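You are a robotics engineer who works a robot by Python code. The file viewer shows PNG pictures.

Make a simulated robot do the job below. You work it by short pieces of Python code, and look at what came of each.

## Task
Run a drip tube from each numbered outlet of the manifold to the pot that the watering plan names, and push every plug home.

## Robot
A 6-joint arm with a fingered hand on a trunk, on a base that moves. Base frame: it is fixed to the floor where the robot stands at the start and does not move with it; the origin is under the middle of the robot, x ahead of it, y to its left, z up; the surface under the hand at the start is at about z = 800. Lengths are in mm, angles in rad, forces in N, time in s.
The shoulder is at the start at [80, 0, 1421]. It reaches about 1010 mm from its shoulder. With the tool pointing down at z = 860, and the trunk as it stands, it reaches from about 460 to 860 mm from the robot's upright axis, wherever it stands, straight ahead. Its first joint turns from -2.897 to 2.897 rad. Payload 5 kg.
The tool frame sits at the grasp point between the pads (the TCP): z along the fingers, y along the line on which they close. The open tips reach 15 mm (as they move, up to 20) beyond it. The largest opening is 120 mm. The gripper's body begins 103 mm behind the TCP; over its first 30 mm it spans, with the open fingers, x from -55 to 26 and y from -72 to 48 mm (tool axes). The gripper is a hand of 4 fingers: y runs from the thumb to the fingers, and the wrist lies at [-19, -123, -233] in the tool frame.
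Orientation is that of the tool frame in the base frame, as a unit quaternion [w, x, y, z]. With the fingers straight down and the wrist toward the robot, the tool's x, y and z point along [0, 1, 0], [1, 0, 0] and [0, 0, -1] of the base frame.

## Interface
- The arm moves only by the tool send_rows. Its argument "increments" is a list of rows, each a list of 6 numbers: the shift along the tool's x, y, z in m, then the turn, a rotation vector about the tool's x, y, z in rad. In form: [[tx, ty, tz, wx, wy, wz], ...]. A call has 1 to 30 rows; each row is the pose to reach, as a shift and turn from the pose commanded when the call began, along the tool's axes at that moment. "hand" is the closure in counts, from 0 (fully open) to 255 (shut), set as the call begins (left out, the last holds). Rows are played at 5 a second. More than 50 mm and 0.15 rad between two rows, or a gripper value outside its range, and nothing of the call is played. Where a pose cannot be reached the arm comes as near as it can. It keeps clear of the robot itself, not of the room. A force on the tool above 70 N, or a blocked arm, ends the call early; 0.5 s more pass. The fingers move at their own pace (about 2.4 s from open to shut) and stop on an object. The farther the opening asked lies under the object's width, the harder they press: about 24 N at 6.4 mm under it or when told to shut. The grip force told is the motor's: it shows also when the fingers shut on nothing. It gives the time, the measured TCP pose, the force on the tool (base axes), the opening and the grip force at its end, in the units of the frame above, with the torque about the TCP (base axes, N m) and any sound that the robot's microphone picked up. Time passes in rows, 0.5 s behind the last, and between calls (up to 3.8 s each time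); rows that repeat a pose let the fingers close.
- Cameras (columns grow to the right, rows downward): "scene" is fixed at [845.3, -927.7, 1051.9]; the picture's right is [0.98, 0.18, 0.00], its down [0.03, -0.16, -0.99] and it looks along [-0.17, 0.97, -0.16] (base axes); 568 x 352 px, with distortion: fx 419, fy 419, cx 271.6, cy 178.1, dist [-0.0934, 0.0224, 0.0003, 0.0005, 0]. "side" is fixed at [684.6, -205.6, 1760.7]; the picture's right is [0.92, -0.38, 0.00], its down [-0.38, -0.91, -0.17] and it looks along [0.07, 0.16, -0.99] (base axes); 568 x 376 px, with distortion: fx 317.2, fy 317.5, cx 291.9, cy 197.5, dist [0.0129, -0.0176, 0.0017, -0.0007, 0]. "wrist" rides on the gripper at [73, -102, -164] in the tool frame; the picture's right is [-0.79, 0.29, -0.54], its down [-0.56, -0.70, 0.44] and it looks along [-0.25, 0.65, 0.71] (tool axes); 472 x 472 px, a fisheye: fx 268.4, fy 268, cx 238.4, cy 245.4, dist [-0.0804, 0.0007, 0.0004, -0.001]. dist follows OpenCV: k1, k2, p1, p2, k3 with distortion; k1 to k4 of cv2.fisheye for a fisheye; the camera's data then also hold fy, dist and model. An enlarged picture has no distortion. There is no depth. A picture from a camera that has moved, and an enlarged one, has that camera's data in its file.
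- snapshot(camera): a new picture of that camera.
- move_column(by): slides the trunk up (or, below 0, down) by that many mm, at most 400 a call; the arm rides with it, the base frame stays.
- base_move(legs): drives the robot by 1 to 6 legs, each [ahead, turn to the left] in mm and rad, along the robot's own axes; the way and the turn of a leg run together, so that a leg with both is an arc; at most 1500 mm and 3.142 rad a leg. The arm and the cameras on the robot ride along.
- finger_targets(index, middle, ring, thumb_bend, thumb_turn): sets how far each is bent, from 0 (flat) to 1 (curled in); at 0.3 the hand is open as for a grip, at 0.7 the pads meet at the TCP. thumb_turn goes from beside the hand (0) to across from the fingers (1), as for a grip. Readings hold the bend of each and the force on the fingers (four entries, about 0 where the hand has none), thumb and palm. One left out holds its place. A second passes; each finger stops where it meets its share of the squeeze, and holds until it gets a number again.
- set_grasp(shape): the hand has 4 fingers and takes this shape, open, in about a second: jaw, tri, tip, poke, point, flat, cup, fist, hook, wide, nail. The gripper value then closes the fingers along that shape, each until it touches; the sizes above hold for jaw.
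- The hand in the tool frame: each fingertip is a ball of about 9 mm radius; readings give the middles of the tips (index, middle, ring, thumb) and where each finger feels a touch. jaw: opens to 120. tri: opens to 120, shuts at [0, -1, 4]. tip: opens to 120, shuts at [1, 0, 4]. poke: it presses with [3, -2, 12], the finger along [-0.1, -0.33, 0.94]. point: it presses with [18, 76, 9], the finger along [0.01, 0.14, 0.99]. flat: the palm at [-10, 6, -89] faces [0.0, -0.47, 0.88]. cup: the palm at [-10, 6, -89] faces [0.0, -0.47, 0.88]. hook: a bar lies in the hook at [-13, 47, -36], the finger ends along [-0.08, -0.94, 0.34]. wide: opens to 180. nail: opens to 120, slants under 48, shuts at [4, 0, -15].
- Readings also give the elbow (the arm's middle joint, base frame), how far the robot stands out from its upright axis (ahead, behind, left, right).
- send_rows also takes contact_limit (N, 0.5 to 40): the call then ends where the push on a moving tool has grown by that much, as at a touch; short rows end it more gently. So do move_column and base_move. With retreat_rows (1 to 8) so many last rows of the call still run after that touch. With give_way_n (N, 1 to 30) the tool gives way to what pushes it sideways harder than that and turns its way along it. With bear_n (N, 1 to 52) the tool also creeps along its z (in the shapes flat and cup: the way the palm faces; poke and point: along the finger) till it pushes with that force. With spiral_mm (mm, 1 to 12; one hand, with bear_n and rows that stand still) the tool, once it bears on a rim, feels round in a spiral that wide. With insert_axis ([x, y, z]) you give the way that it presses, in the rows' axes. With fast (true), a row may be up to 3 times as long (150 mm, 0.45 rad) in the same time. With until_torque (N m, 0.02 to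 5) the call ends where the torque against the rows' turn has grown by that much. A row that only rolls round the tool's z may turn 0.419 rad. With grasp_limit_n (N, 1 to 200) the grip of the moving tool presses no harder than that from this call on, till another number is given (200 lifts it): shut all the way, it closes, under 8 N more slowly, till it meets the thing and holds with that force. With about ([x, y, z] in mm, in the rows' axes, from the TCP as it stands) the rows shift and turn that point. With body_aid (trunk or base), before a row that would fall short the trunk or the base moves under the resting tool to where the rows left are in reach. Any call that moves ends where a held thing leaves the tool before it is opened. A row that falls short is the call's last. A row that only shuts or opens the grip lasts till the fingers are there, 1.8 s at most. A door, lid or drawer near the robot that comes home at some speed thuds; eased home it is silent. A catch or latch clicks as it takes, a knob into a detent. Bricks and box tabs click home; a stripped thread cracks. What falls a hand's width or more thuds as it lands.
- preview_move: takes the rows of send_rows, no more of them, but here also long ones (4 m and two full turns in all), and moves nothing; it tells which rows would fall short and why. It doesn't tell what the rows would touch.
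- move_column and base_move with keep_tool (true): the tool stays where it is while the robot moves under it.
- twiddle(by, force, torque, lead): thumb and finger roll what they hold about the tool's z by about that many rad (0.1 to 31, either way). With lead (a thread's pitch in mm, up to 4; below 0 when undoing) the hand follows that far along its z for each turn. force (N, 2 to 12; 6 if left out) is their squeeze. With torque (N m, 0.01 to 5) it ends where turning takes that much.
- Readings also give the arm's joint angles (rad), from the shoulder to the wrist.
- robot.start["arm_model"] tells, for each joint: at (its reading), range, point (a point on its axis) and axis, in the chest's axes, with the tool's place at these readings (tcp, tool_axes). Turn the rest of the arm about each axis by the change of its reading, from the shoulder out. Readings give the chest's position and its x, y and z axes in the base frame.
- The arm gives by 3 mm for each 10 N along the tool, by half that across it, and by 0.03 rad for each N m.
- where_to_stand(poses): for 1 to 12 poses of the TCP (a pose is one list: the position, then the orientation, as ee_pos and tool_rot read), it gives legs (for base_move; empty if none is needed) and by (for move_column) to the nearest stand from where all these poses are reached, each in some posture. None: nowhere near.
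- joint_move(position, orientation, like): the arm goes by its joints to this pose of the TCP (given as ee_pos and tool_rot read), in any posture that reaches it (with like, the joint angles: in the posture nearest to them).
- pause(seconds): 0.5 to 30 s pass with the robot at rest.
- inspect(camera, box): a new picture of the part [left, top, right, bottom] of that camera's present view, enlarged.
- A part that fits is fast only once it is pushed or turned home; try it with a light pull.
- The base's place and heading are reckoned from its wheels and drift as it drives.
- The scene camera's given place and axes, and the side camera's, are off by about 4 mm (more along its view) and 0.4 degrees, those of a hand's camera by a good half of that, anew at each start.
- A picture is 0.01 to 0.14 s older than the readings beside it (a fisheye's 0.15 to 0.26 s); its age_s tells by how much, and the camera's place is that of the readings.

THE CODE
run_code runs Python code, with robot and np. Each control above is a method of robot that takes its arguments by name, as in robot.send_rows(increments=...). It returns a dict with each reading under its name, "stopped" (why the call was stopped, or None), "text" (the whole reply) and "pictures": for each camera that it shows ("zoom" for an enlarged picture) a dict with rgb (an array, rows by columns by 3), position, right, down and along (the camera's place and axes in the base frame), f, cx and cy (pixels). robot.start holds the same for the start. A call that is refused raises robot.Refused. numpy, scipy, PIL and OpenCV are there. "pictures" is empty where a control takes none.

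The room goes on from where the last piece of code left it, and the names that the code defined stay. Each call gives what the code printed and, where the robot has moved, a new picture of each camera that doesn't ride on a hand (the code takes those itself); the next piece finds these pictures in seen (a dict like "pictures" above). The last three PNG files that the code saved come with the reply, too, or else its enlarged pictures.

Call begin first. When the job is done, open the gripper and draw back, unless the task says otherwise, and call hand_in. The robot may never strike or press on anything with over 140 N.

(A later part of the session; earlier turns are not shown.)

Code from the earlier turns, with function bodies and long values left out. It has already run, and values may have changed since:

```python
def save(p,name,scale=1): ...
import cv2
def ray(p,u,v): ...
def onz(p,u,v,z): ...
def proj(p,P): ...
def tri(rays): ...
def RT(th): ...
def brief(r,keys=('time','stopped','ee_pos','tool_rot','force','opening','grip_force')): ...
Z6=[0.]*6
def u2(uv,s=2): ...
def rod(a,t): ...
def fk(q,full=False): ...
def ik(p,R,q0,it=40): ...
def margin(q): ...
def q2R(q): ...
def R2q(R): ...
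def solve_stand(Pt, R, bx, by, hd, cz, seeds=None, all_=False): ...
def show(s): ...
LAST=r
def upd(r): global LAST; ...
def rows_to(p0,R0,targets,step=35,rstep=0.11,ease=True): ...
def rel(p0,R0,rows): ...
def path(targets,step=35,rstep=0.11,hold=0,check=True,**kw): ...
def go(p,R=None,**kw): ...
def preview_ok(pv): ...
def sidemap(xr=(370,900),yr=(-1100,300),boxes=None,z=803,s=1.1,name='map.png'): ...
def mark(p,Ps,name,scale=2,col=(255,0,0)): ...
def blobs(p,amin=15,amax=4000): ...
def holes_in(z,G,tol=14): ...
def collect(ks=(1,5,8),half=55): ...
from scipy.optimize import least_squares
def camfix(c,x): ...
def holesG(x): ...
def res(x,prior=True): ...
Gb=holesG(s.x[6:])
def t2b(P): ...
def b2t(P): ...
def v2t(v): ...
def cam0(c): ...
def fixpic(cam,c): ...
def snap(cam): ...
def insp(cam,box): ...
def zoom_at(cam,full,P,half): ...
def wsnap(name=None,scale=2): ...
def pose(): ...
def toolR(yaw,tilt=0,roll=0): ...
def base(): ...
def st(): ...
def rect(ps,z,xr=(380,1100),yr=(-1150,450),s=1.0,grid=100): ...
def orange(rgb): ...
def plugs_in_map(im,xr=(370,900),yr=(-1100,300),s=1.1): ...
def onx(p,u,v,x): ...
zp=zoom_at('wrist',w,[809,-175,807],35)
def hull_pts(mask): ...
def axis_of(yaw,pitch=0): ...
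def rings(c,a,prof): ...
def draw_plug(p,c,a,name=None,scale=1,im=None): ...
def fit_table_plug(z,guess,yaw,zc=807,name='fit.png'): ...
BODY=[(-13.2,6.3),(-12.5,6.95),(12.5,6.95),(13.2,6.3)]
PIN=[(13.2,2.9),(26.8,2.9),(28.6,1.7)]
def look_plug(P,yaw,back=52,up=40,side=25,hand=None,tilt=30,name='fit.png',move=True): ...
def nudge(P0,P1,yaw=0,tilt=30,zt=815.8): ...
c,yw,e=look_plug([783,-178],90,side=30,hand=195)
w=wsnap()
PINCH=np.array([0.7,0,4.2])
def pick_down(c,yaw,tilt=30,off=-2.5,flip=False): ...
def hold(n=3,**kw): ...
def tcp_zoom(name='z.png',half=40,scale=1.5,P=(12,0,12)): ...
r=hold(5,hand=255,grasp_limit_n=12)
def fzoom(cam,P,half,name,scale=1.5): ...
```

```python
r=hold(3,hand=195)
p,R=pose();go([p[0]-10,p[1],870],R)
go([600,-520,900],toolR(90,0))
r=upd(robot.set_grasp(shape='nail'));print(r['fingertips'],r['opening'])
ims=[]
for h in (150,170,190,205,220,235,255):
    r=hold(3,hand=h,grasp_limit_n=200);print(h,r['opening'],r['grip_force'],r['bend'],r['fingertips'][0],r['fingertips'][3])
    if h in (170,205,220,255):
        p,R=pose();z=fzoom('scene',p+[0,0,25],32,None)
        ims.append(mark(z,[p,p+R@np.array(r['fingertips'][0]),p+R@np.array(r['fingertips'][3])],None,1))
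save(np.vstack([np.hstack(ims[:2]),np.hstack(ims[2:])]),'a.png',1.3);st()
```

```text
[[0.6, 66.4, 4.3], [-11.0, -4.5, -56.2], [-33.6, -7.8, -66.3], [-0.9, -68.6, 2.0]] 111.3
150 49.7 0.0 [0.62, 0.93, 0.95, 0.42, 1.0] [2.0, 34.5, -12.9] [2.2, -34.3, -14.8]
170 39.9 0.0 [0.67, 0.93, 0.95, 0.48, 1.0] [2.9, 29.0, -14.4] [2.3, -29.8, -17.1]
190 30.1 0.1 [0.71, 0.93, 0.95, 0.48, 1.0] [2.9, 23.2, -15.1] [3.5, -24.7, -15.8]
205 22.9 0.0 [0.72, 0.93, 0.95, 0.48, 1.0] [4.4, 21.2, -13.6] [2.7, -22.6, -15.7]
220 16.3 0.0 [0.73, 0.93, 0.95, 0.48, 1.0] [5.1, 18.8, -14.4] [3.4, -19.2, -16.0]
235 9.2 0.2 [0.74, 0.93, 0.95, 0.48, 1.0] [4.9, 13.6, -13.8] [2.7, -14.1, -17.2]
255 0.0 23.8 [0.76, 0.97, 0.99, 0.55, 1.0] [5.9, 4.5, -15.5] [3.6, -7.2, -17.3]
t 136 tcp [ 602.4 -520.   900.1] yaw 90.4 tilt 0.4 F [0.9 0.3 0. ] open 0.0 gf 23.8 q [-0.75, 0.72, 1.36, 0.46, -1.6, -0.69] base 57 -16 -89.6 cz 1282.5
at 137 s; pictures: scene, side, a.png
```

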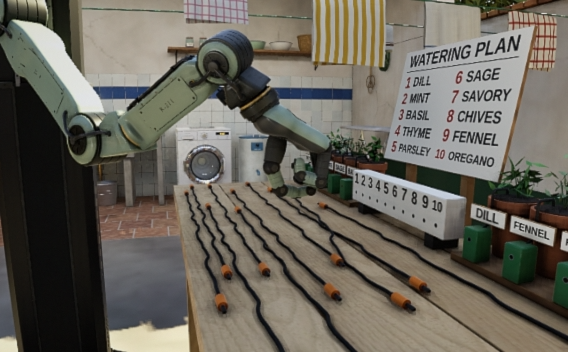

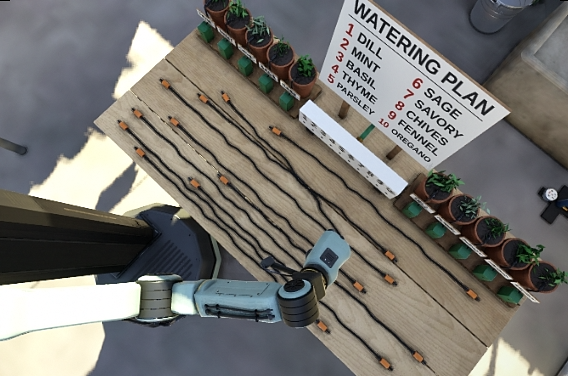

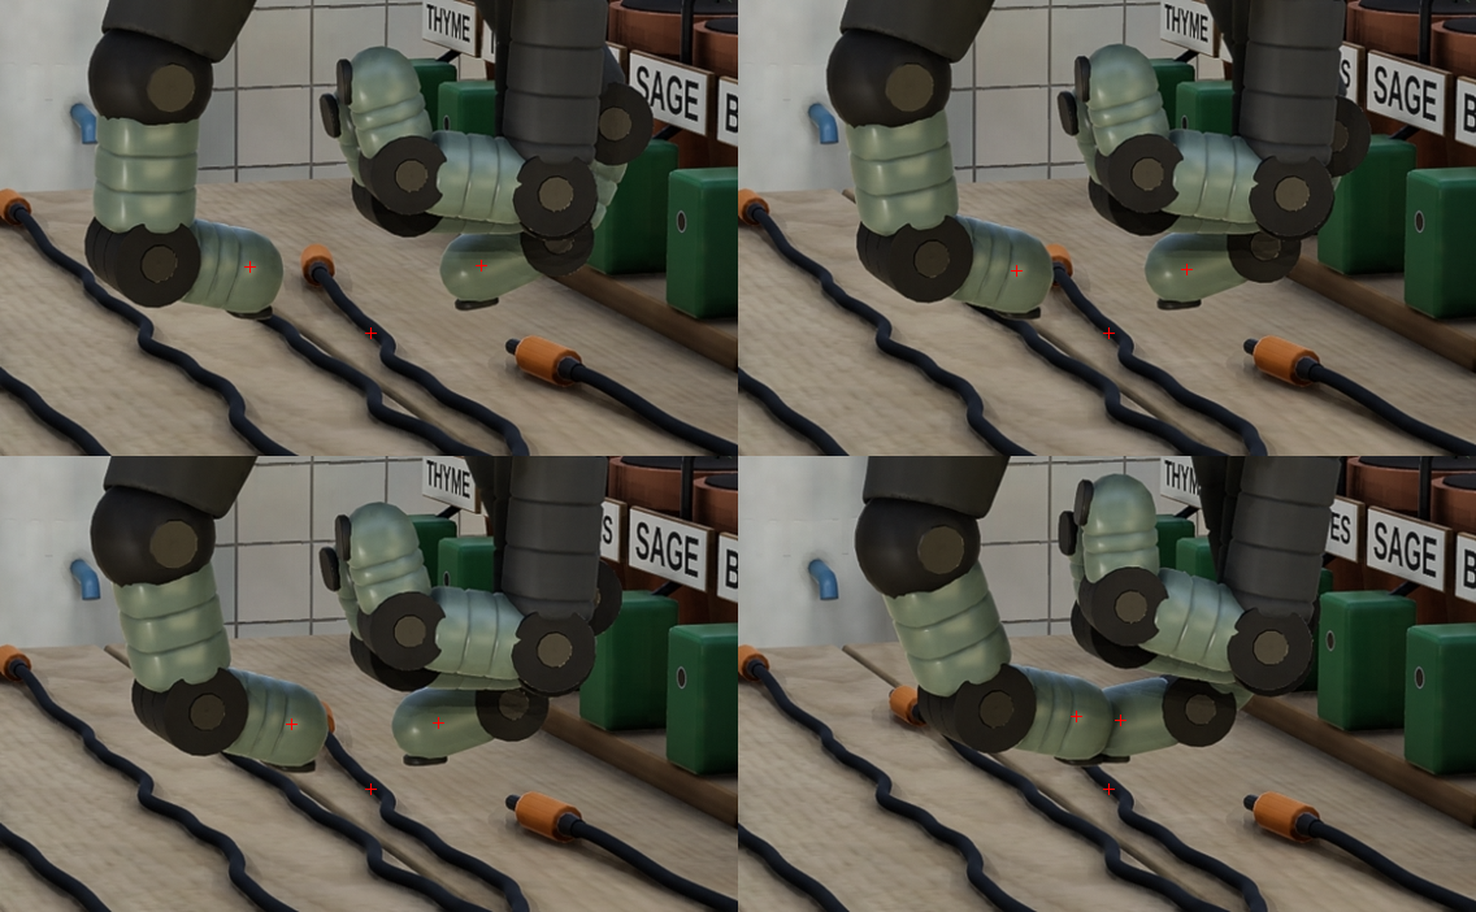

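```python
hold(3,hand=203)
c,yw,e=look_plug([784,-178],92,side=30,tilt=15,up=35);print(c,yw,e);st()
PINCH=np.array([3.6,0,-15.])
def nail_down(c,yaw,tilt=0,off=-2.5,flip=False,hand=203):
    a=axis_of(yaw);R=toolR(yaw+(180 if flip else 0),tilt)
    t=c+a*off-R@PINCH;zc=810.5-(R@PINCH)[2]
    go([t[0],t[1],zc+25],R,hand=hand)
    go([t[0],t[1],zc+7],R,step=8)
    r=go([t[0],t[1],zc-5],R,step=1.5,contact_limit=2.5);st();print(r.get('touch'),r['finger forces'],r['fingertips'][0],r['fingertips'][3])
    return r
r=nail_down(c,yw)
z=tcp_zoom('z0.png',P=(12,0,-10));zs=fzoom('scene',pose()[0]+[0,0,15],22,'z2.png')
```

```text
[ 784.6 -178.2  807. ] 99.22484310548391 0.05892587465483771
t 141 tcp [ 756.5 -232.3  840.5] yaw 91.8 tilt 14.9 F [-0.2 -0.  -0.1] open 25.1 gf 0.0 q [-1.2, 0.67, 1.23, 0.44, -1.36, -0.28] base 57 -16 -89.6 cz 1282.3
STOPPED: stopped in row 7: the force on the tool changed by as much as was asked; the commanded pose now lies on the row's line, as far along as the tool got
t 145 tcp [ 785.2 -184.9  795.3] yaw 99.0 tilt 0.2 F [0.5 0.4 0.9] open 24.5 gf 0.0 q [-1.36, 0.68, 1.12, 0.23, -1.2, -0.38] base 57 -16 -89.6 cz 1282.2
[[9.0, 16.3, -6.1], None, None, None] [1.8, 0.0, 0.1, 0.1, 0.0, 0.0] [3.2, 20.3, -15.1] [3.1, -23.0, -16.1]
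at 145 s; pictures: scene, side, fit.png, z0.png, z2.png
```

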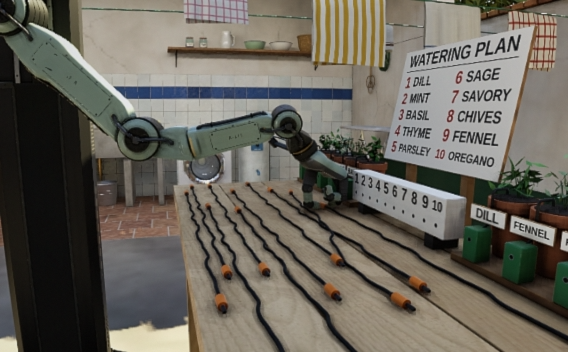

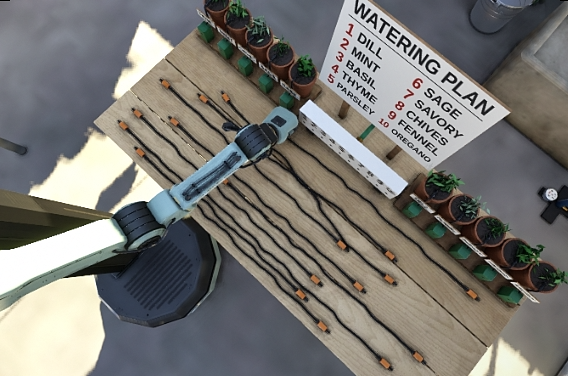

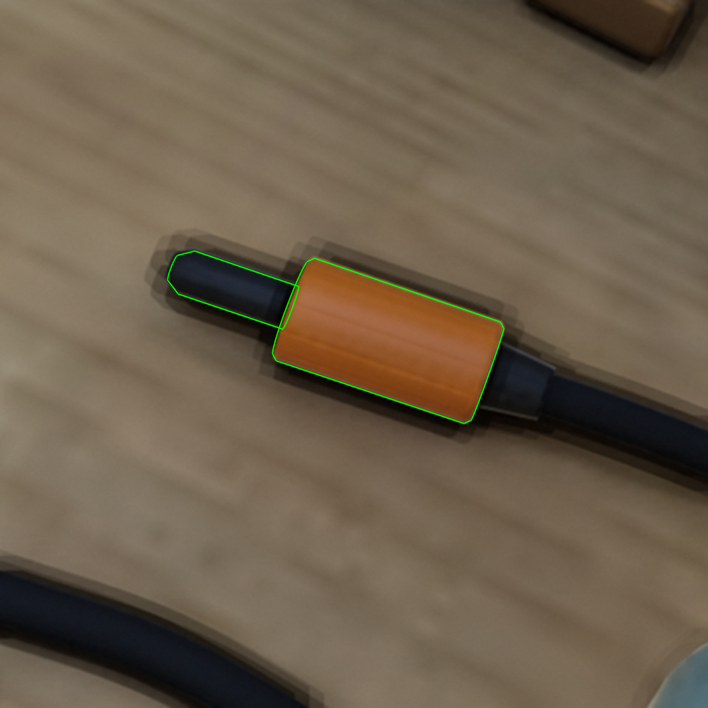

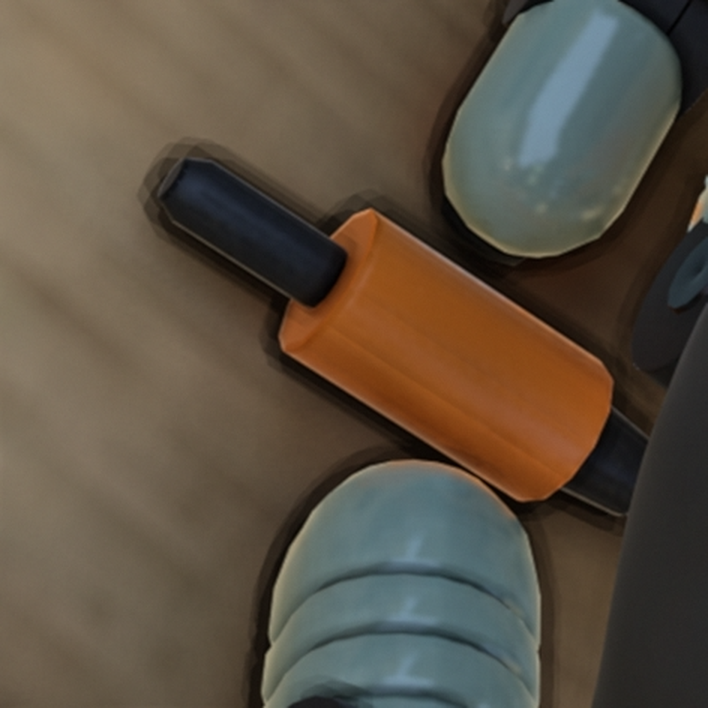

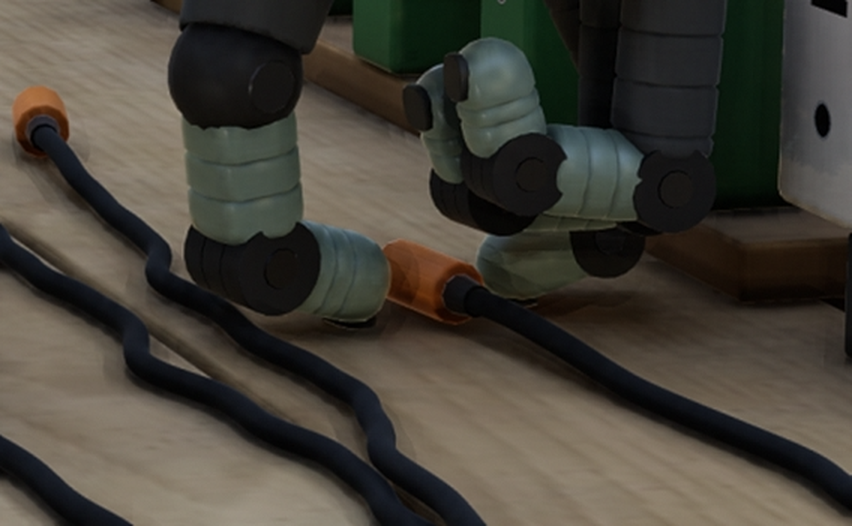

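```python
def fing(r): print('  ff',r['finger forces'],'tips',r['fingertips'][0],r['fingertips'][3],'touch',r.get('touch'))
r=hold(3,bear_n=3);st();fing(r)
r=hold(8,hand=255,grasp_limit_n=5,bear_n=3);st();fing(r)
z=tcp_zoom('z0.png',P=(12,0,-10))
p,R=pose();r=go(p+[0,0,24],R,step=8);st();fing(r)
z=tcp_zoom('z1.png',P=(12,0,-10));zs=fzoom('scene',pose()[0]+[0,0,15],22,'z2.png')
```

```text
t 146 tcp [ 785.  -184.9  795.3] yaw 99.0 tilt -0.0 F [ 1.  -0.2  3.8] open 24.3 gf 0.1 q [-1.36, 0.68, 1.12, 0.23, -1.19, -0.38] base 57 -16 -89.6 cz 1282.2
  ff [3.8, 0.1, 0.0, 0.0, 0.0, 0.0] tips [3.2, 20.3, -15.1] [3.1, -23.0, -16.1] touch [[9.1, 16.0, -4.8], None, None, None]
t 148 tcp [ 786.  -184.4  794.1] yaw 99.0 tilt 0.1 F [-0.1  1.2  2.7] open 8.7 gf 5.1 q [-1.36, 0.68, 1.12, 0.23, -1.19, -0.38] base 57 -16 -89.6 cz 1282.2
  ff [6.6, 0.0, 0.0, 0.1, 4.1, 0.1] tips [5.8, 10.8, -14.6] [3.4, -16.3, -17.1] touch [[5.5, 8.0, -10.6], None, None, [2.7, -9.4, -15.4]]
t 150 tcp [ 785.5 -184.3  817.2] yaw 99.0 tilt 0.1 F [ 0.8 -0.5  0.6] open 7.8 gf 5.1 q [-1.36, 0.69, 1.17, 0.22, -1.25, -0.36] base 57 -16 -89.6 cz 1282.1
  ff [4.4, 0.0, 0.0, 0.0, 4.4, 0.1] tips [5.8, 10.8, -14.6] [3.4, -16.3, -17.1] touch [[5.8, 5.0, -14.0], None, None, [3.6, -8.5, -15.3]]
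at 150 s; pictures: scene, side, z0.png, z1.png, z2.png
```

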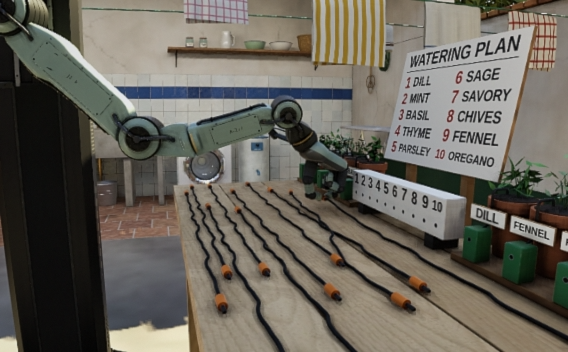

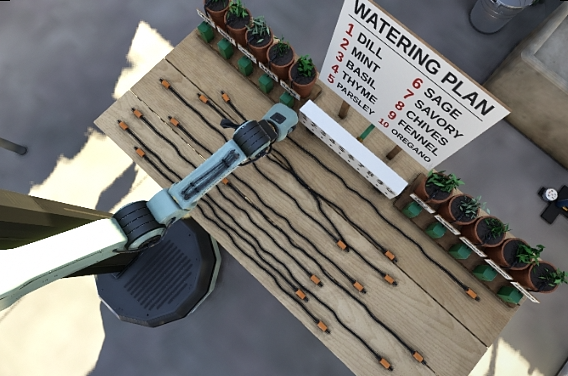

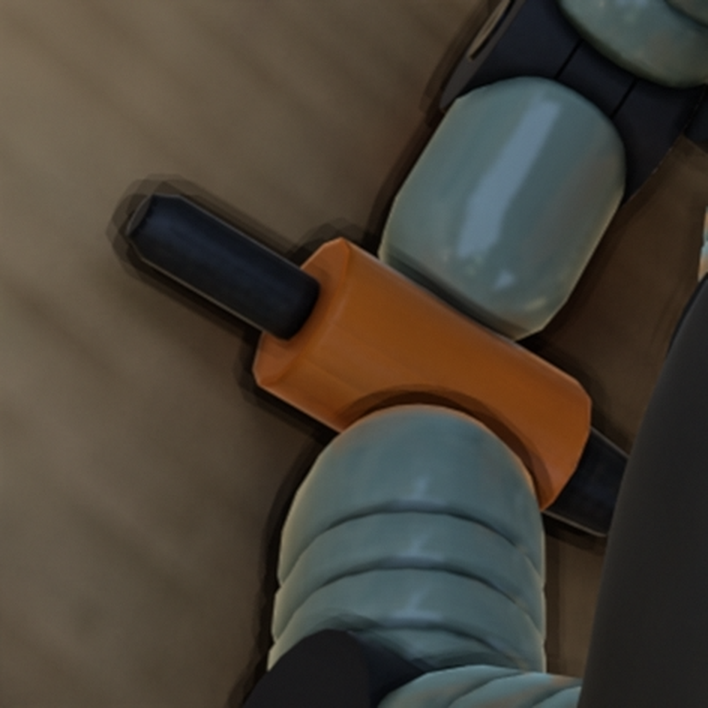

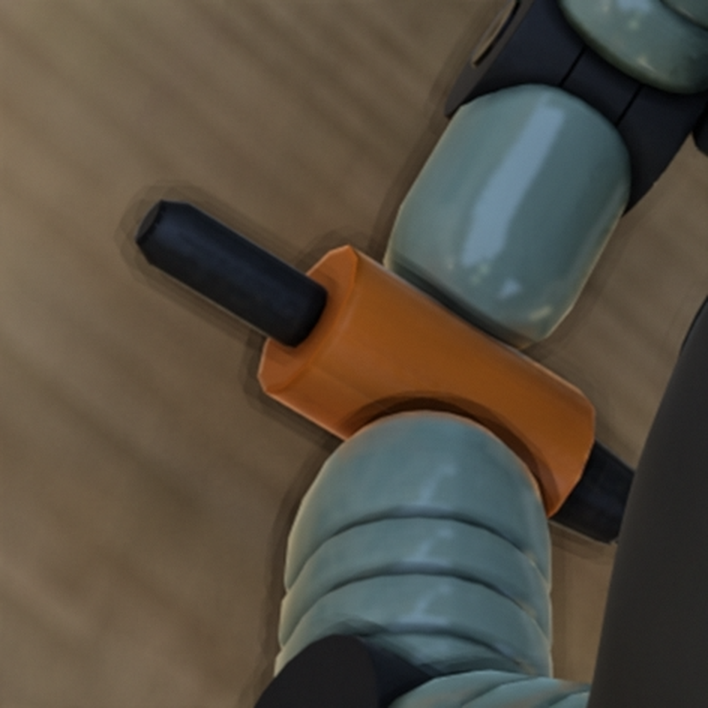

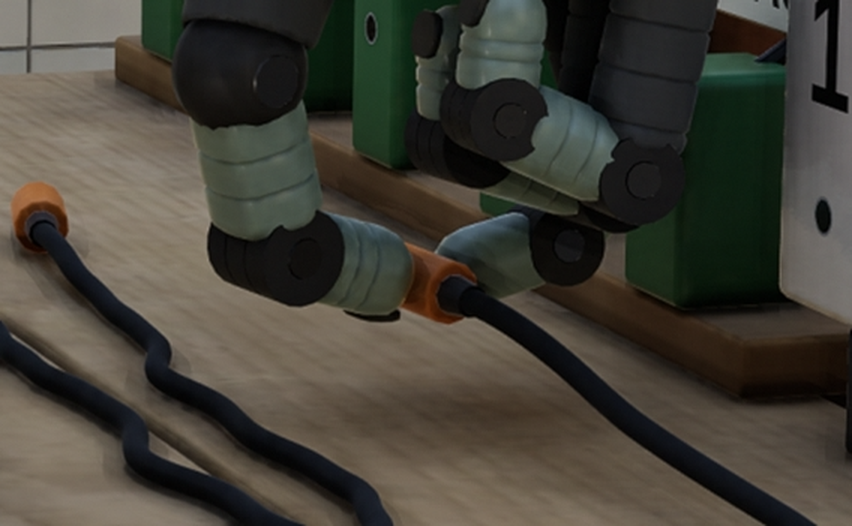

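```python
def sdist(pts,hull):
    h=cv2.convexHull(hull.astype(np.float32),returnPoints=False)[:,0];H=hull[h]
    E=np.roll(H,-1,0)-H;L=np.linalg.norm(E,axis=1);k=L>1e-6;H=H[k];E=E[k]/L[k,None]
    N=np.stack([E[:,1],-E[:,0]],1)
    if ((H.mean(0)-H)*N).sum(1).mean()>0: N=-N
    return (pts@N.T-(H*N).sum(1)).max(1)
def contour_of(mask):
    up=cv2.resize(cv2.GaussianBlur(mask.astype(np.float32),(0,0),1.0),None,fx=3,fy=3,interpolation=cv2.INTER_LINEAR)>0.5
    cs,_=cv2.findContours(up.astype(np.uint8),cv2.RETR_EXTERNAL,cv2.CHAIN_APPROX_NONE)
    c=max(cs,key=cv2.contourArea)[:,0].astype(float);return ((c+.5)/3-.5)[::6]
def fit_held(z,p,R,tips,x0=None,name='held.png',verbose=True):
    # x: centre in the tool frame (3), yaw about tool z, pitch (pin toward tool -z is +), in degrees
    mid=(np.array(tips[0])+np.array(tips[3]))/2
    def model(x):
        y,pt=np.radians(x[3:5]);a=np.array([np.cos(y)*np.cos(pt),np.sin(y)*np.cos(pt),-np.sin(pt)])
        return p+R@x[:3],R@a,a
    rgb=z['rgb'];hsv=cv2.cvtColor(rgb,cv2.COLOR_RGB2HSV).astype(int);f=cv2.GaussianBlur(rgb,(0,0),1.0).astype(float)
    mo=cv2.morphologyEx(((hsv[...,0]>=4)&(hsv[...,0]<=20)&(hsv[...,1]>150)&(hsv[...,2]>60)).astype(np.uint8),cv2.MORPH_OPEN,np.ones((3,3)))
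    n,lab,stt,cen=cv2.connectedComponentsWithStats(mo);g=proj(z,p+R@mid)[0]
    cand=[i for i in range(1,n) if stt[i,4]>1500]
    if not cand: save(z,name);raise RuntimeError('no plug in hand')
    i=min(cand,key=lambda i:np.linalg.norm(cen[i]-g));mo=(lab==i);co=contour_of(mo)
    sc=((p+R@mid-z['position'])@z['along'])/z['f']
    md=cv2.morphologyEx(((f.max(2)<95)&(f[...,2]>f[...,0]-3)).astype(np.uint8),cv2.MORPH_OPEN,np.ones((5,5)))
    x=np.r_[mid+[2.5,0,1],0,0] if x0 is None else np.array(x0,float)
    def prior(x):
        c,a,at=model(x);s_=(mid-x[:3])@at;d=x[:3]+at*s_-mid
        return np.array([d[1]/0.8,(d[2]-0.8)/1.5,x[3]/15,x[4]/40])
    def fo(x,c_in):
        c,a,_=model(x);d=sdist(co,proj(z,rings(c,a,BODY)))*sc
        return np.where(d>0,d,-c_in*np.tanh(-d/c_in))
    for c_in in (1.0,0.5):
        x=least_squares(lambda x:np.r_[fo(x,c_in)/0.3/np.sqrt(len(co)/40),prior(x)],x).x
    cp=None
    for grow,c_in in ((4.,0.5),(2.,0.3),(1.2,0.25)):
        c,a,_=model(x);roi=np.zeros(md.shape,np.uint8)
        cv2.fillConvexPoly(roi,cv2.convexHull(proj(z,rings(c,a,[(13.2-min(grow,2),2.9+grow),(28.6+grow,2.9+grow)])).astype(np.int32)),1)
        mp=md*roi
        if mp.sum()<200: print('pin not seen');break
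        cp=contour_of(mp)
        def fp(x):
            c,a,_=model(x);d=sdist(cp,proj(z,rings(c,a,PIN)))*sc;k=c_in*1.5
            return k*np.tanh(d/k)
        q=least_squares(lambda x:np.r_[fo(x,c_in)/0.2/np.sqrt(len(co)/40),fp(x)/0.2/np.sqrt(len(cp)/25),prior(x)],x);x=q.x
    c,a,at=model(x);tip=x[:3]+at*28.6
    im=draw_plug(z,c,a,None,1.5)
    for u,v in np.vstack([co[::3]]+([cp[::3]] if cp is not None else [])): cv2.circle(im,(int((u+.5)*1.5),int((v+.5)*1.5)),1,(255,0,255),-1)
    if name: save(im,name)
    if verbose: print('held c',x[:3],'yaw %.1f pitch %.1f'%tuple(x[3:]),'tip',tip,'mid',mid,'med err %.2f %.2f'%(np.median(np.abs(fo(x,5))),np.median(np.abs(fp(x))) if cp is not None else -1))
    return dict(x=x,c=x[:3],a=at,tip=tip)
def measure_held(name='held.png',x0=None,half=42):
    upd(robot.pause(seconds=0.5))
    w=wsnap();p,R=pose();z=zoom_at('wrist',w,p+R@np.array([14,-1,-14.]),half)
    # the tool's pose that belongs to this picture
    Rc=np.stack([z['right'],z['down'],z['along']],1);R2=Rc@CAMR.T;p2=z['position']-R2@CAMP
    global ZH;ZH=z
    return fit_held(z,p2,R2,LAST['fingertips'],x0,name)
upd(robot.pause(seconds=1));w=wsnap();p,R=pose();Rc=np.stack([w['right'],w['down'],w['along']],1)
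CAMP=R.T@(w['position']-p);CAMR=R.T@Rc;print(CAMP,np.round(CAMR,3).tolist())
H=measure_held('h0.png')
r=hold(5,hand=255,grasp_limit_n=15);st();fing(r)
H=measure_held('h1.png')
```

```text
[  73.6 -101.3 -166. ] [[-0.787, -0.561, -0.256], [0.285, -0.699, 0.655], [-0.547, 0.443, 0.711]]
held c [  5.3  -2.  -11.5] yaw 0.3 pitch -1.4 tip [ 33.9  -1.9 -10.8] mid [  4.6  -2.8 -15.9] med err 0.29 0.15
t 152 tcp [ 785.6 -184.2  817. ] yaw 99.0 tilt -0.1 F [-0.4  1.2 -0.8] open 6.9 gf 15.2 q [-1.36, 0.69, 1.17, 0.22, -1.25, -0.36] base 57 -16 -89.6 cz 1282.2
  ff [12.9, 0.1, 0.0, 0.1, 12.9, 0.0] tips [6.9, 10.5, -14.9] [3.2, -16.6, -17.9] touch [[4.3, 4.2, -14.5], None, None, [2.5, -9.3, -15.3]]
held c [  5.3  -2.4 -11.9] yaw -2.5 pitch -0.7 tip [ 33.9  -3.7 -11.5] mid [  5.1  -3.1 -16.4] med err 0.26 0.15
at 153 s; pictures: scene, side, h0.png, h1.png
```

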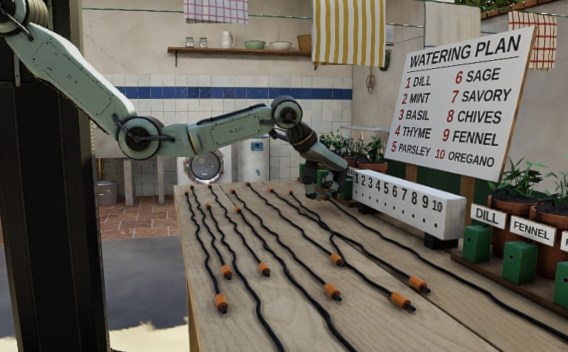

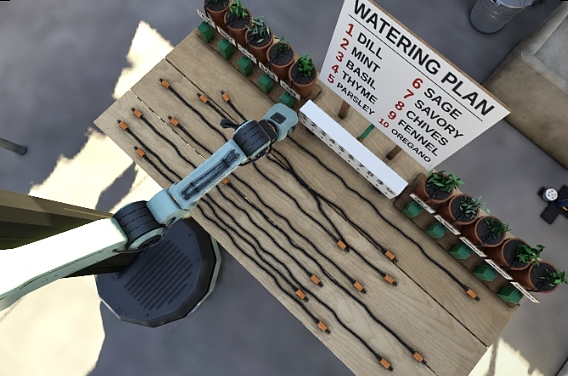

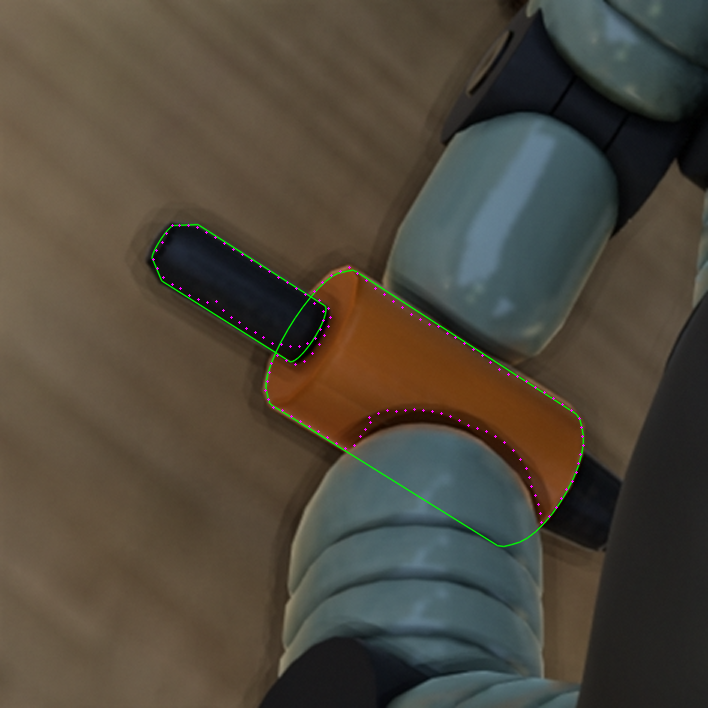

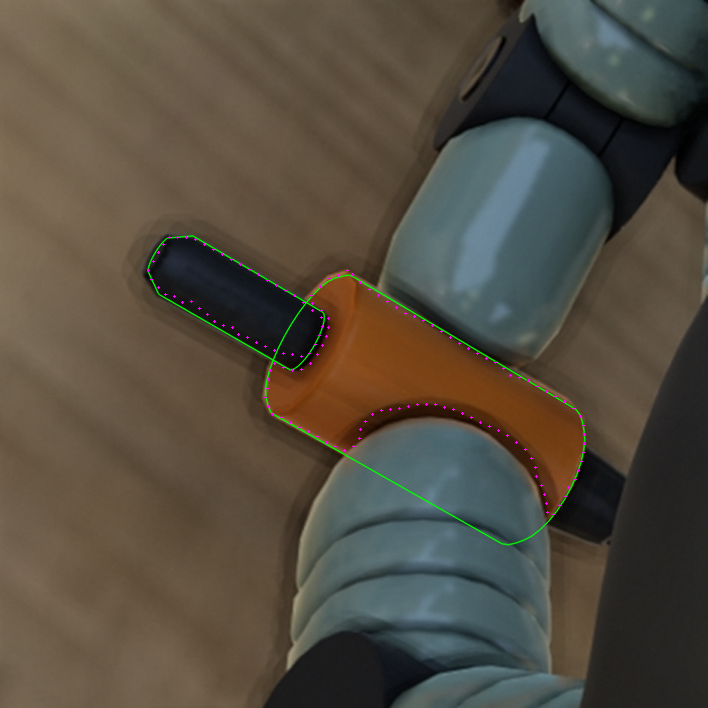

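```python
r=hold(4,hand=255,grasp_limit_n=24);st();fing(r)
p,R=pose()
r=path([(np.array([765,-195,845.]),toolR(80,0)),(np.array([755,-233,838.]),toolR(0,0))],step=20,rstep=0.09);st();fing(r)
H=measure_held('h0.png')
p,R=pose()
zs=fzoom('scene',p+R@H['tip'],20,None);draw_plug(zs,p+R@H['c'],R@H['a'],'z2.png',1.5)
wsnap('w.png');
```

```text
t 154 tcp [ 785.5 -184.1  817. ] yaw 99.0 tilt -0.1 F [ 0.2 -0.1  0.9] open 6.3 gf 23.9 q [-1.36, 0.69, 1.17, 0.22, -1.25, -0.36] base 57 -16 -89.6 cz 1282.2
  ff [21.5, 0.1, 0.0, 0.0, 21.3, 0.0] tips [4.6, 10.2, -14.8] [2.8, -14.6, -17.3] touch [[3.9, 5.8, -12.4], None, None, [2.6, -8.7, -15.1]]
t 158 tcp [ 755.7 -233.7  836.9] yaw 0.1 tilt 0.1 F [-0.5 -0.6 -1.2] open 6.2 gf 23.9 q [-1.54, 0.88, 0.86, -0.65, -1.69, 1.45] base 57 -16 -89.6 cz 1282.2
  ff [23.6, 0.1, 0.0, 0.0, 21.6, 0.1] tips [4.6, 10.2, -14.8] [2.8, -14.6, -17.3] touch [[2.9, 3.5, -13.5], None, None, [2.8, -7.7, -15.1]]
held c [  5.   -2.  -11.3] yaw -2.1 pitch -4.2 tip [33.5 -3.1 -9.2] mid [  3.7  -2.2 -16.1] med err 0.30 0.20
at 162 s; pictures: scene, side, h0.png, z2.png, w.png
```

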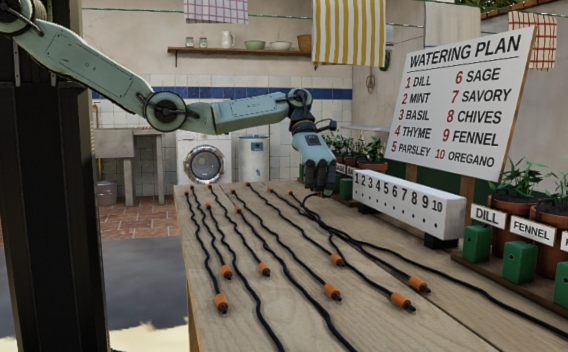

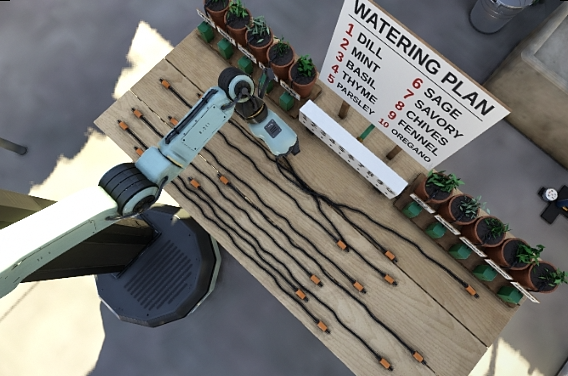

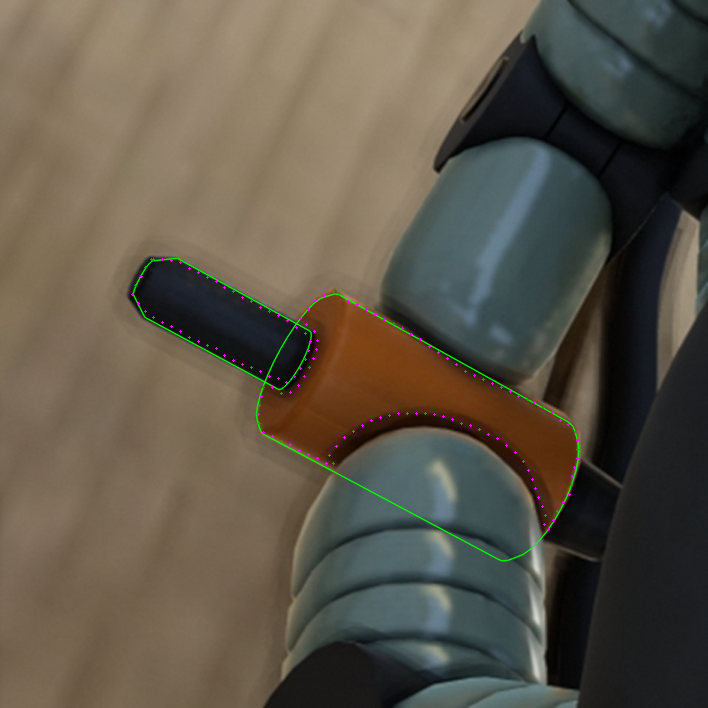

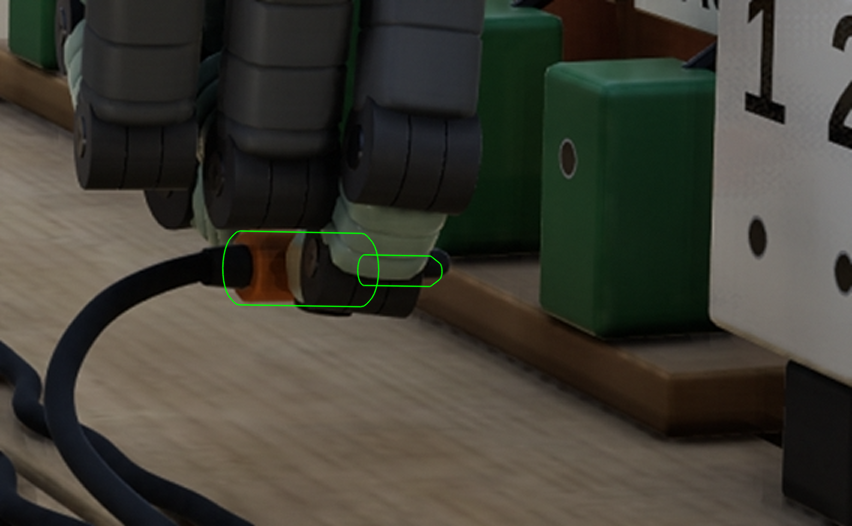

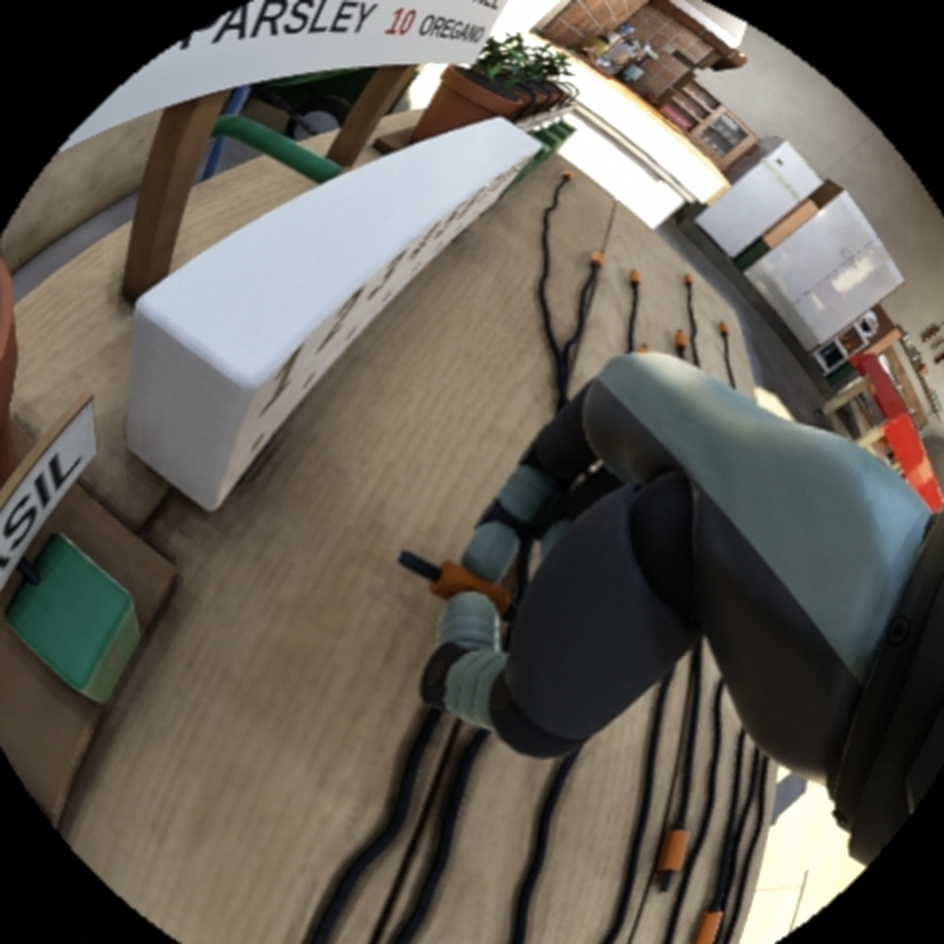

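```python
from scipy.ndimage import map_coordinates
def sample_hull(P2,step):
    h=cv2.convexHull(P2.astype(np.float32))[:,0].astype(float);E=np.roll(h,-1,0)-h;L=np.linalg.norm(E,axis=1)
    s_=np.arange(0,L.sum(),step);cs=np.r_[0,np.cumsum(L)];i=np.clip(np.searchsorted(cs,s_,side='right')-1,0,len(L)-1)
    pts=h[i]+E[i]*((s_-cs[i])/np.maximum(L[i],1e-9))[:,None];N=np.stack([E[i,1],-E[i,0]],1)/np.maximum(L[i],1e-9)[:,None]
    if ((h.mean(0)-pts)*N).sum(1).mean()>0:N=-N
    return pts,N
def edges(z,c,a,sc,rng):
    f=cv2.GaussianBlur(z['rgb'].astype(np.float32),(0,0),1.0)
    t=np.arange(-rng/sc-6,rng/sc+6.01,0.5);out=[]
    for kind,prof in (('body',BODY),('pin',PIN)):
        pts,N=sample_hull(proj(z,rings(c,a,prof)),0.6/sc);keep=[]
        xy=pts[:,None,:]+N[:,None,:]*t[None,:,None]
        col=np.stack([map_coordinates(f[...,k],[xy[...,1],xy[...,0]],order=1,mode='nearest') for k in range(3)],-1)
        R_,G_,B_=col[...,0],col[...,1],col[...,2]
        sat=(R_-B_)/(R_+B_+10)
        sig=sat if kind=='body' else -np.log(R_+12)
        g=np.zeros_like(sig);g[:,2:-2]=sig[:,:-4]-sig[:,4:];g[:,:12]=0;g[:,-12:]=0
        for i in range(len(pts)):
            j=int(np.argmax(g[i]))
            if j<=12 or j>=len(t)-13: continue
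            ci,co_=col[i,j-9],col[i,j+9]
            if kind=='body':
                if sat[i,j-9]<0.45 or g[i,j]<0.06: continue
                if co_[0]<co_[2]+6 or co_[1]>co_[0]-3: continue   # finger, pin or tube outside
                if co_[0]<0.3*ci[0]: continue
            else:
                if g[i,j]<0.12 or ci[0]>0.7*co_[0] or sat[i,j-9]>0.25: continue
            d=g[i,j-1]-2*g[i,j]+g[i,j+1];dj=0 if d==0 else 0.5*(g[i,j-1]-g[i,j+1])/d
            keep.append(pts[i]+N[i]*(t[j]+0.5*dj))
        out.append(np.array(keep).reshape(-1,2))
    return out
def refine_held(z,p,R,tips,x,name='held.png',verbose=True):
    mid=(np.array(tips[0])+np.array(tips[3]))/2;x=np.array(x,float)
    sc=((p+R@mid-z['position'])@z['along'])/z['f']
    def model(x):
        y,pt=np.radians(x[3:5]);a=np.array([np.cos(y)*np.cos(pt),np.sin(y)*np.cos(pt),-np.sin(pt)])
        return p+R@x[:3],R@a,a
    def prior(x):
        c,a,at=model(x);s_=(mid-x[:3])@at;d=x[:3]+at*s_-mid
        return np.array([d[1]/0.7,(d[2]-DZ0)/1.2,x[3]/10,x[4]/40])
    for rng in (1.5,1.0,0.8):
        c,a,_=model(x);eb,ep=edges(z,c,a,sc,rng)
        def fe(x):
            c,a,_=model(x);return sdist(eb,proj(z,rings(c,a,BODY)))*sc,sdist(ep,proj(z,rings(c,a,PIN)))*sc
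        def f(x):
            b,pn=fe(x);rb=lambda d:np.sign(d)*np.sqrt(2*(np.sqrt(1+(d/0.2)**2)-1))
            return np.r_[rb(b)*0.45,rb(pn)*0.7,prior(x)]
        q=least_squares(f,x);x=q.x
    c,a,at=model(x);tip=x[:3]+at*PIN[-1][0];b,pn=fe(x)
    im=draw_plug(z,c,a,None,1.5)
    for u,v in np.vstack([eb,ep]): cv2.circle(im,(int((u+.5)*1.5),int((v+.5)*1.5)),1,(255,0,255),-1)
    if name: save(im,name)
    if verbose: print('held c',x[:3],'yaw %.1f pitch %.1f'%tuple(x[3:]),'tip',tip,'mid',mid,'n',len(eb),len(ep),'err %.2f %.2f'%(np.median(np.abs(b)),np.median(np.abs(pn))),'mean %.2f %.2f'%(np.median(b),np.median(pn)))
    return dict(x=x,c=x[:3],a=at,tip=tip,eb=eb,ep=ep)
DZ0=2.5
def tool_of(z):
    Rc=np.stack([z['right'],z['down'],z['along']],1);R2=Rc@CAMR.T;return z['position']-R2@CAMP,R2
H2=refine_held(ZH,*tool_of(ZH),LAST['fingertips'],H['x'],'h1.png')
draw_plug(zs,p+R@H2['c'],R@H2['a'],'z2.png',1.5)
# the plug on the table, as a check of the model
c0,y0,_=fit_table_plug(zp,[809,-177],90,name=None);sc=((c0-zp['position'])@zp['along'])/zp['f']
eb,ep=edges(zp,c0,axis_of(y0),sc,1.2)
im=draw_plug(zp,c0,axis_of(y0),None,2)
for u,v in np.vstack([eb,ep]): cv2.circle(im,(int((u+.5)*2),int((v+.5)*2)),1,(255,0,255),-1)
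save(im,'t.png')
```

```text
held c [  5.5  -2.6 -12.5] yaw -4.0 pitch -1.9 tip [ 34.   -4.6 -11.5] mid [  3.7  -2.2 -16.1] n 50 70 err 0.19 0.09 mean -0.19 -0.06
at 162 s; pictures: h1.png, z2.png, t.png
```

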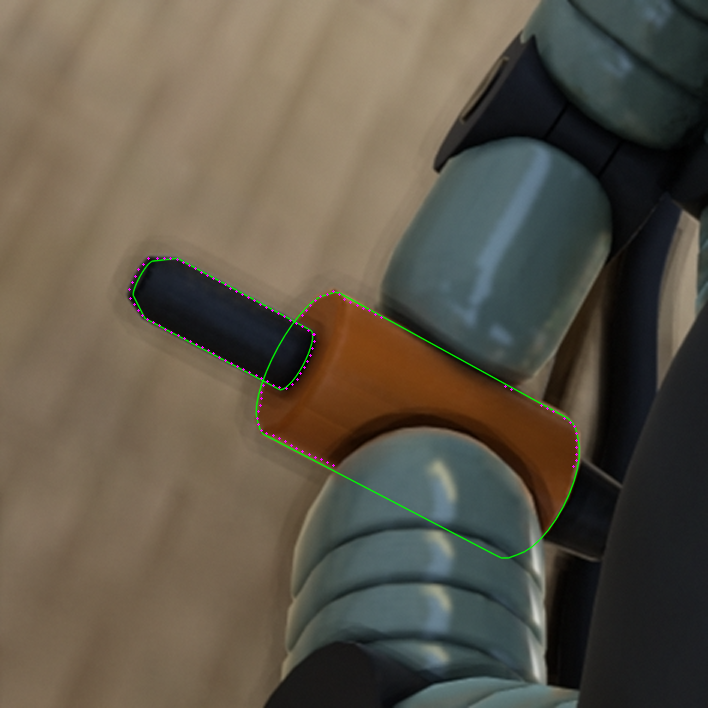

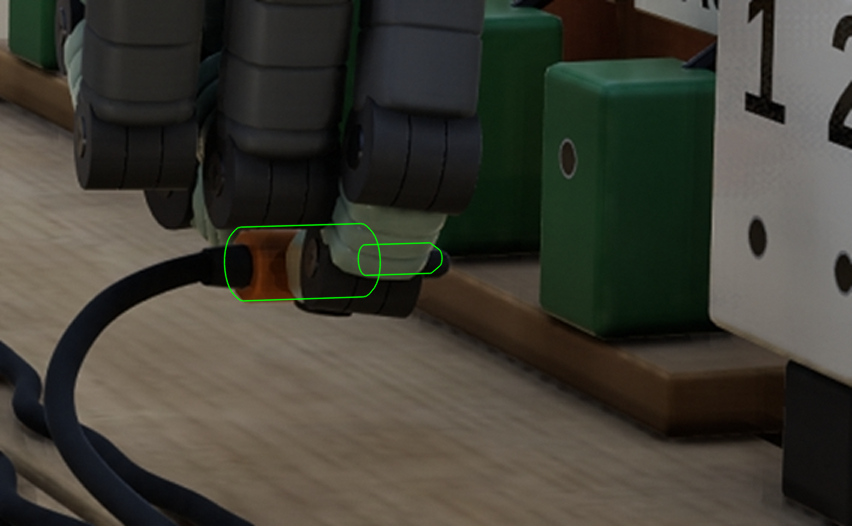

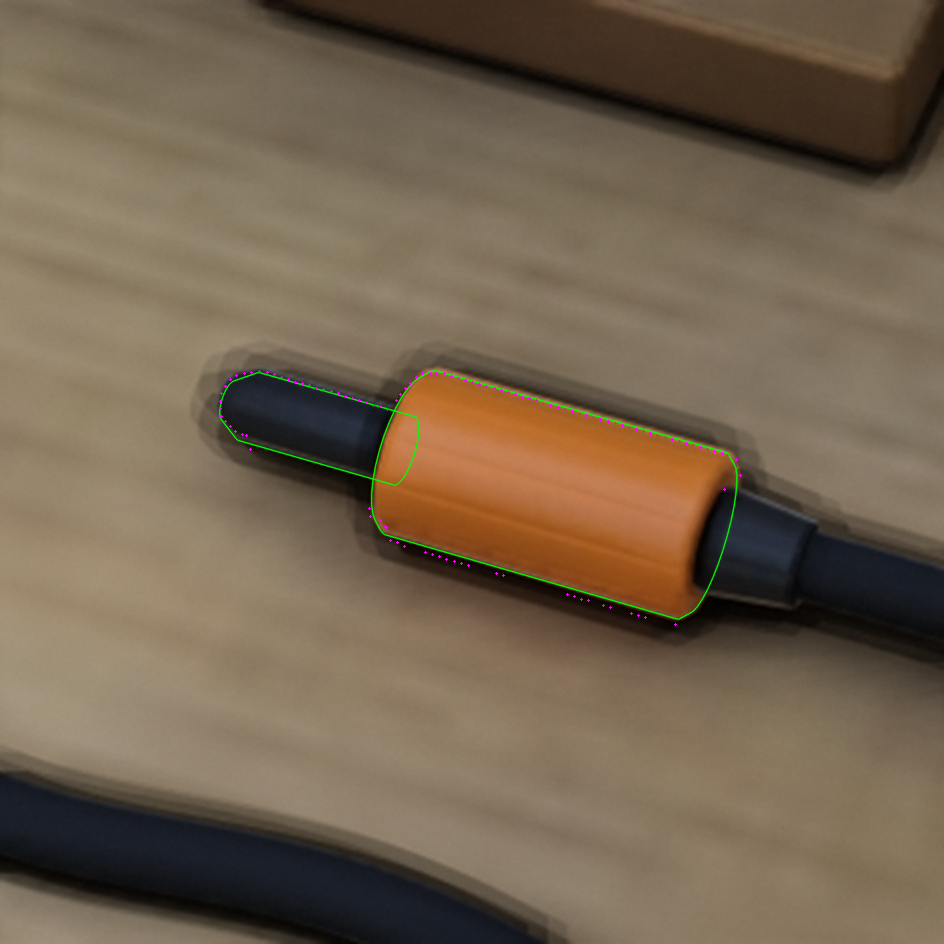

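```python
BODY=[(-13.1,6.25),(-12.4,6.85),(12.4,6.85),(13.1,6.25)];PIN=[(13.1,2.85),(27.2,2.85),(29.0,1.75)];DZ0=3.0
def measure_held(name='held.png',x0=None,half=42,verbose=True):
    upd(robot.pause(seconds=0.5))
    w=wsnap();p,R=pose();z=zoom_at('wrist',w,p+R@np.array([16,-1,-11.]),half)
    global ZH,WH;ZH=z;WH=w
    p2,R2=tool_of(z)
    H=fit_held(z,p2,R2,LAST['fingertips'],x0,None,False)
    return refine_held(z,p2,R2,LAST['fingertips'],H['x'],name,verbose)
def R_for(H,roll=0,yaw=0,pitch=0):
    # tool rotation that lays the held plug's axis along the given direction
    a=H['a'];y=np.array([0,1.,0]);y=y-a*(y@a);y/=np.linalg.norm(y)
    A=np.stack([a,y,np.cross(a,y)],1)
    return toolR(yaw,pitch,roll)@A.T
def tip_to(H,P,R,**kw): return go(np.array(P,float)-R@H['tip'],R,**kw)
def tip_now(H): p,R=pose();return p+R@H['tip']
hole=b2t(Gb[0]);print(hole)
H=H2;R=R_for(H,20)
tip_to(H,hole-[40,0,0],R,step=15,rstep=0.08);st()
H=measure_held('h0.png');R=R_for(H,20)
tip_to(H,hole-[5,0,0],R,step=8,contact_limit=3);upd(robot.pause(seconds=0.5));st();print('tip',tip_now(H))
def scene_check(H,hole,name='z2.png',half=15):
    p,R=pose();zs=fzoom('scene',hole-[15,0,0],half,None);im=draw_plug(zs,p+R@H['c'],R@H['a'],None,1.5)
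    u,v=proj(zs,hole)[0];cv2.drawMarker(im,(int((u+.5)*1.5),int((v+.5)*1.5)),(255,0,0),cv2.MARKER_CROSS,9,1);save(im,name);return zs
zs=scene_check(H,hole);z=tcp_zoom('z1.png',P=(25,0,-10))
```

```text
[ 854.  -232.2  850.2]
t 167 tcp [ 780.4 -229.4  837.8] yaw -4.3 tilt 0.6 F [-0.2 -0.6  1. ] open 4.8 gf 23.8 q [-1.43, 1.03, 0.63, -0.29, -1.63, 1.5] base 57 -16 -89.6 cz 1282.1
held c [ 5.  -1.7 -9.7] yaw -6.1 pitch -11.0 tip [33.3 -4.8 -4.2] mid [  4.5  -1.5 -14.8] n 51 70 err 0.07 0.05 mean -0.05 -0.03
t 172 tcp [ 816.5 -229.8  840.2] yaw -6.5 tilt 8.2 F [ 0.2 -0.1 -0.9] open 4.8 gf 23.6 q [-1.44, 1.07, 0.55, -0.3, -1.48, 1.64] base 57 -16 -89.6 cz 1282.2
tip [ 848.8 -232.2  850.5]
at 173 s; pictures: scene, side, h0.png, z2.png, z1.png
```

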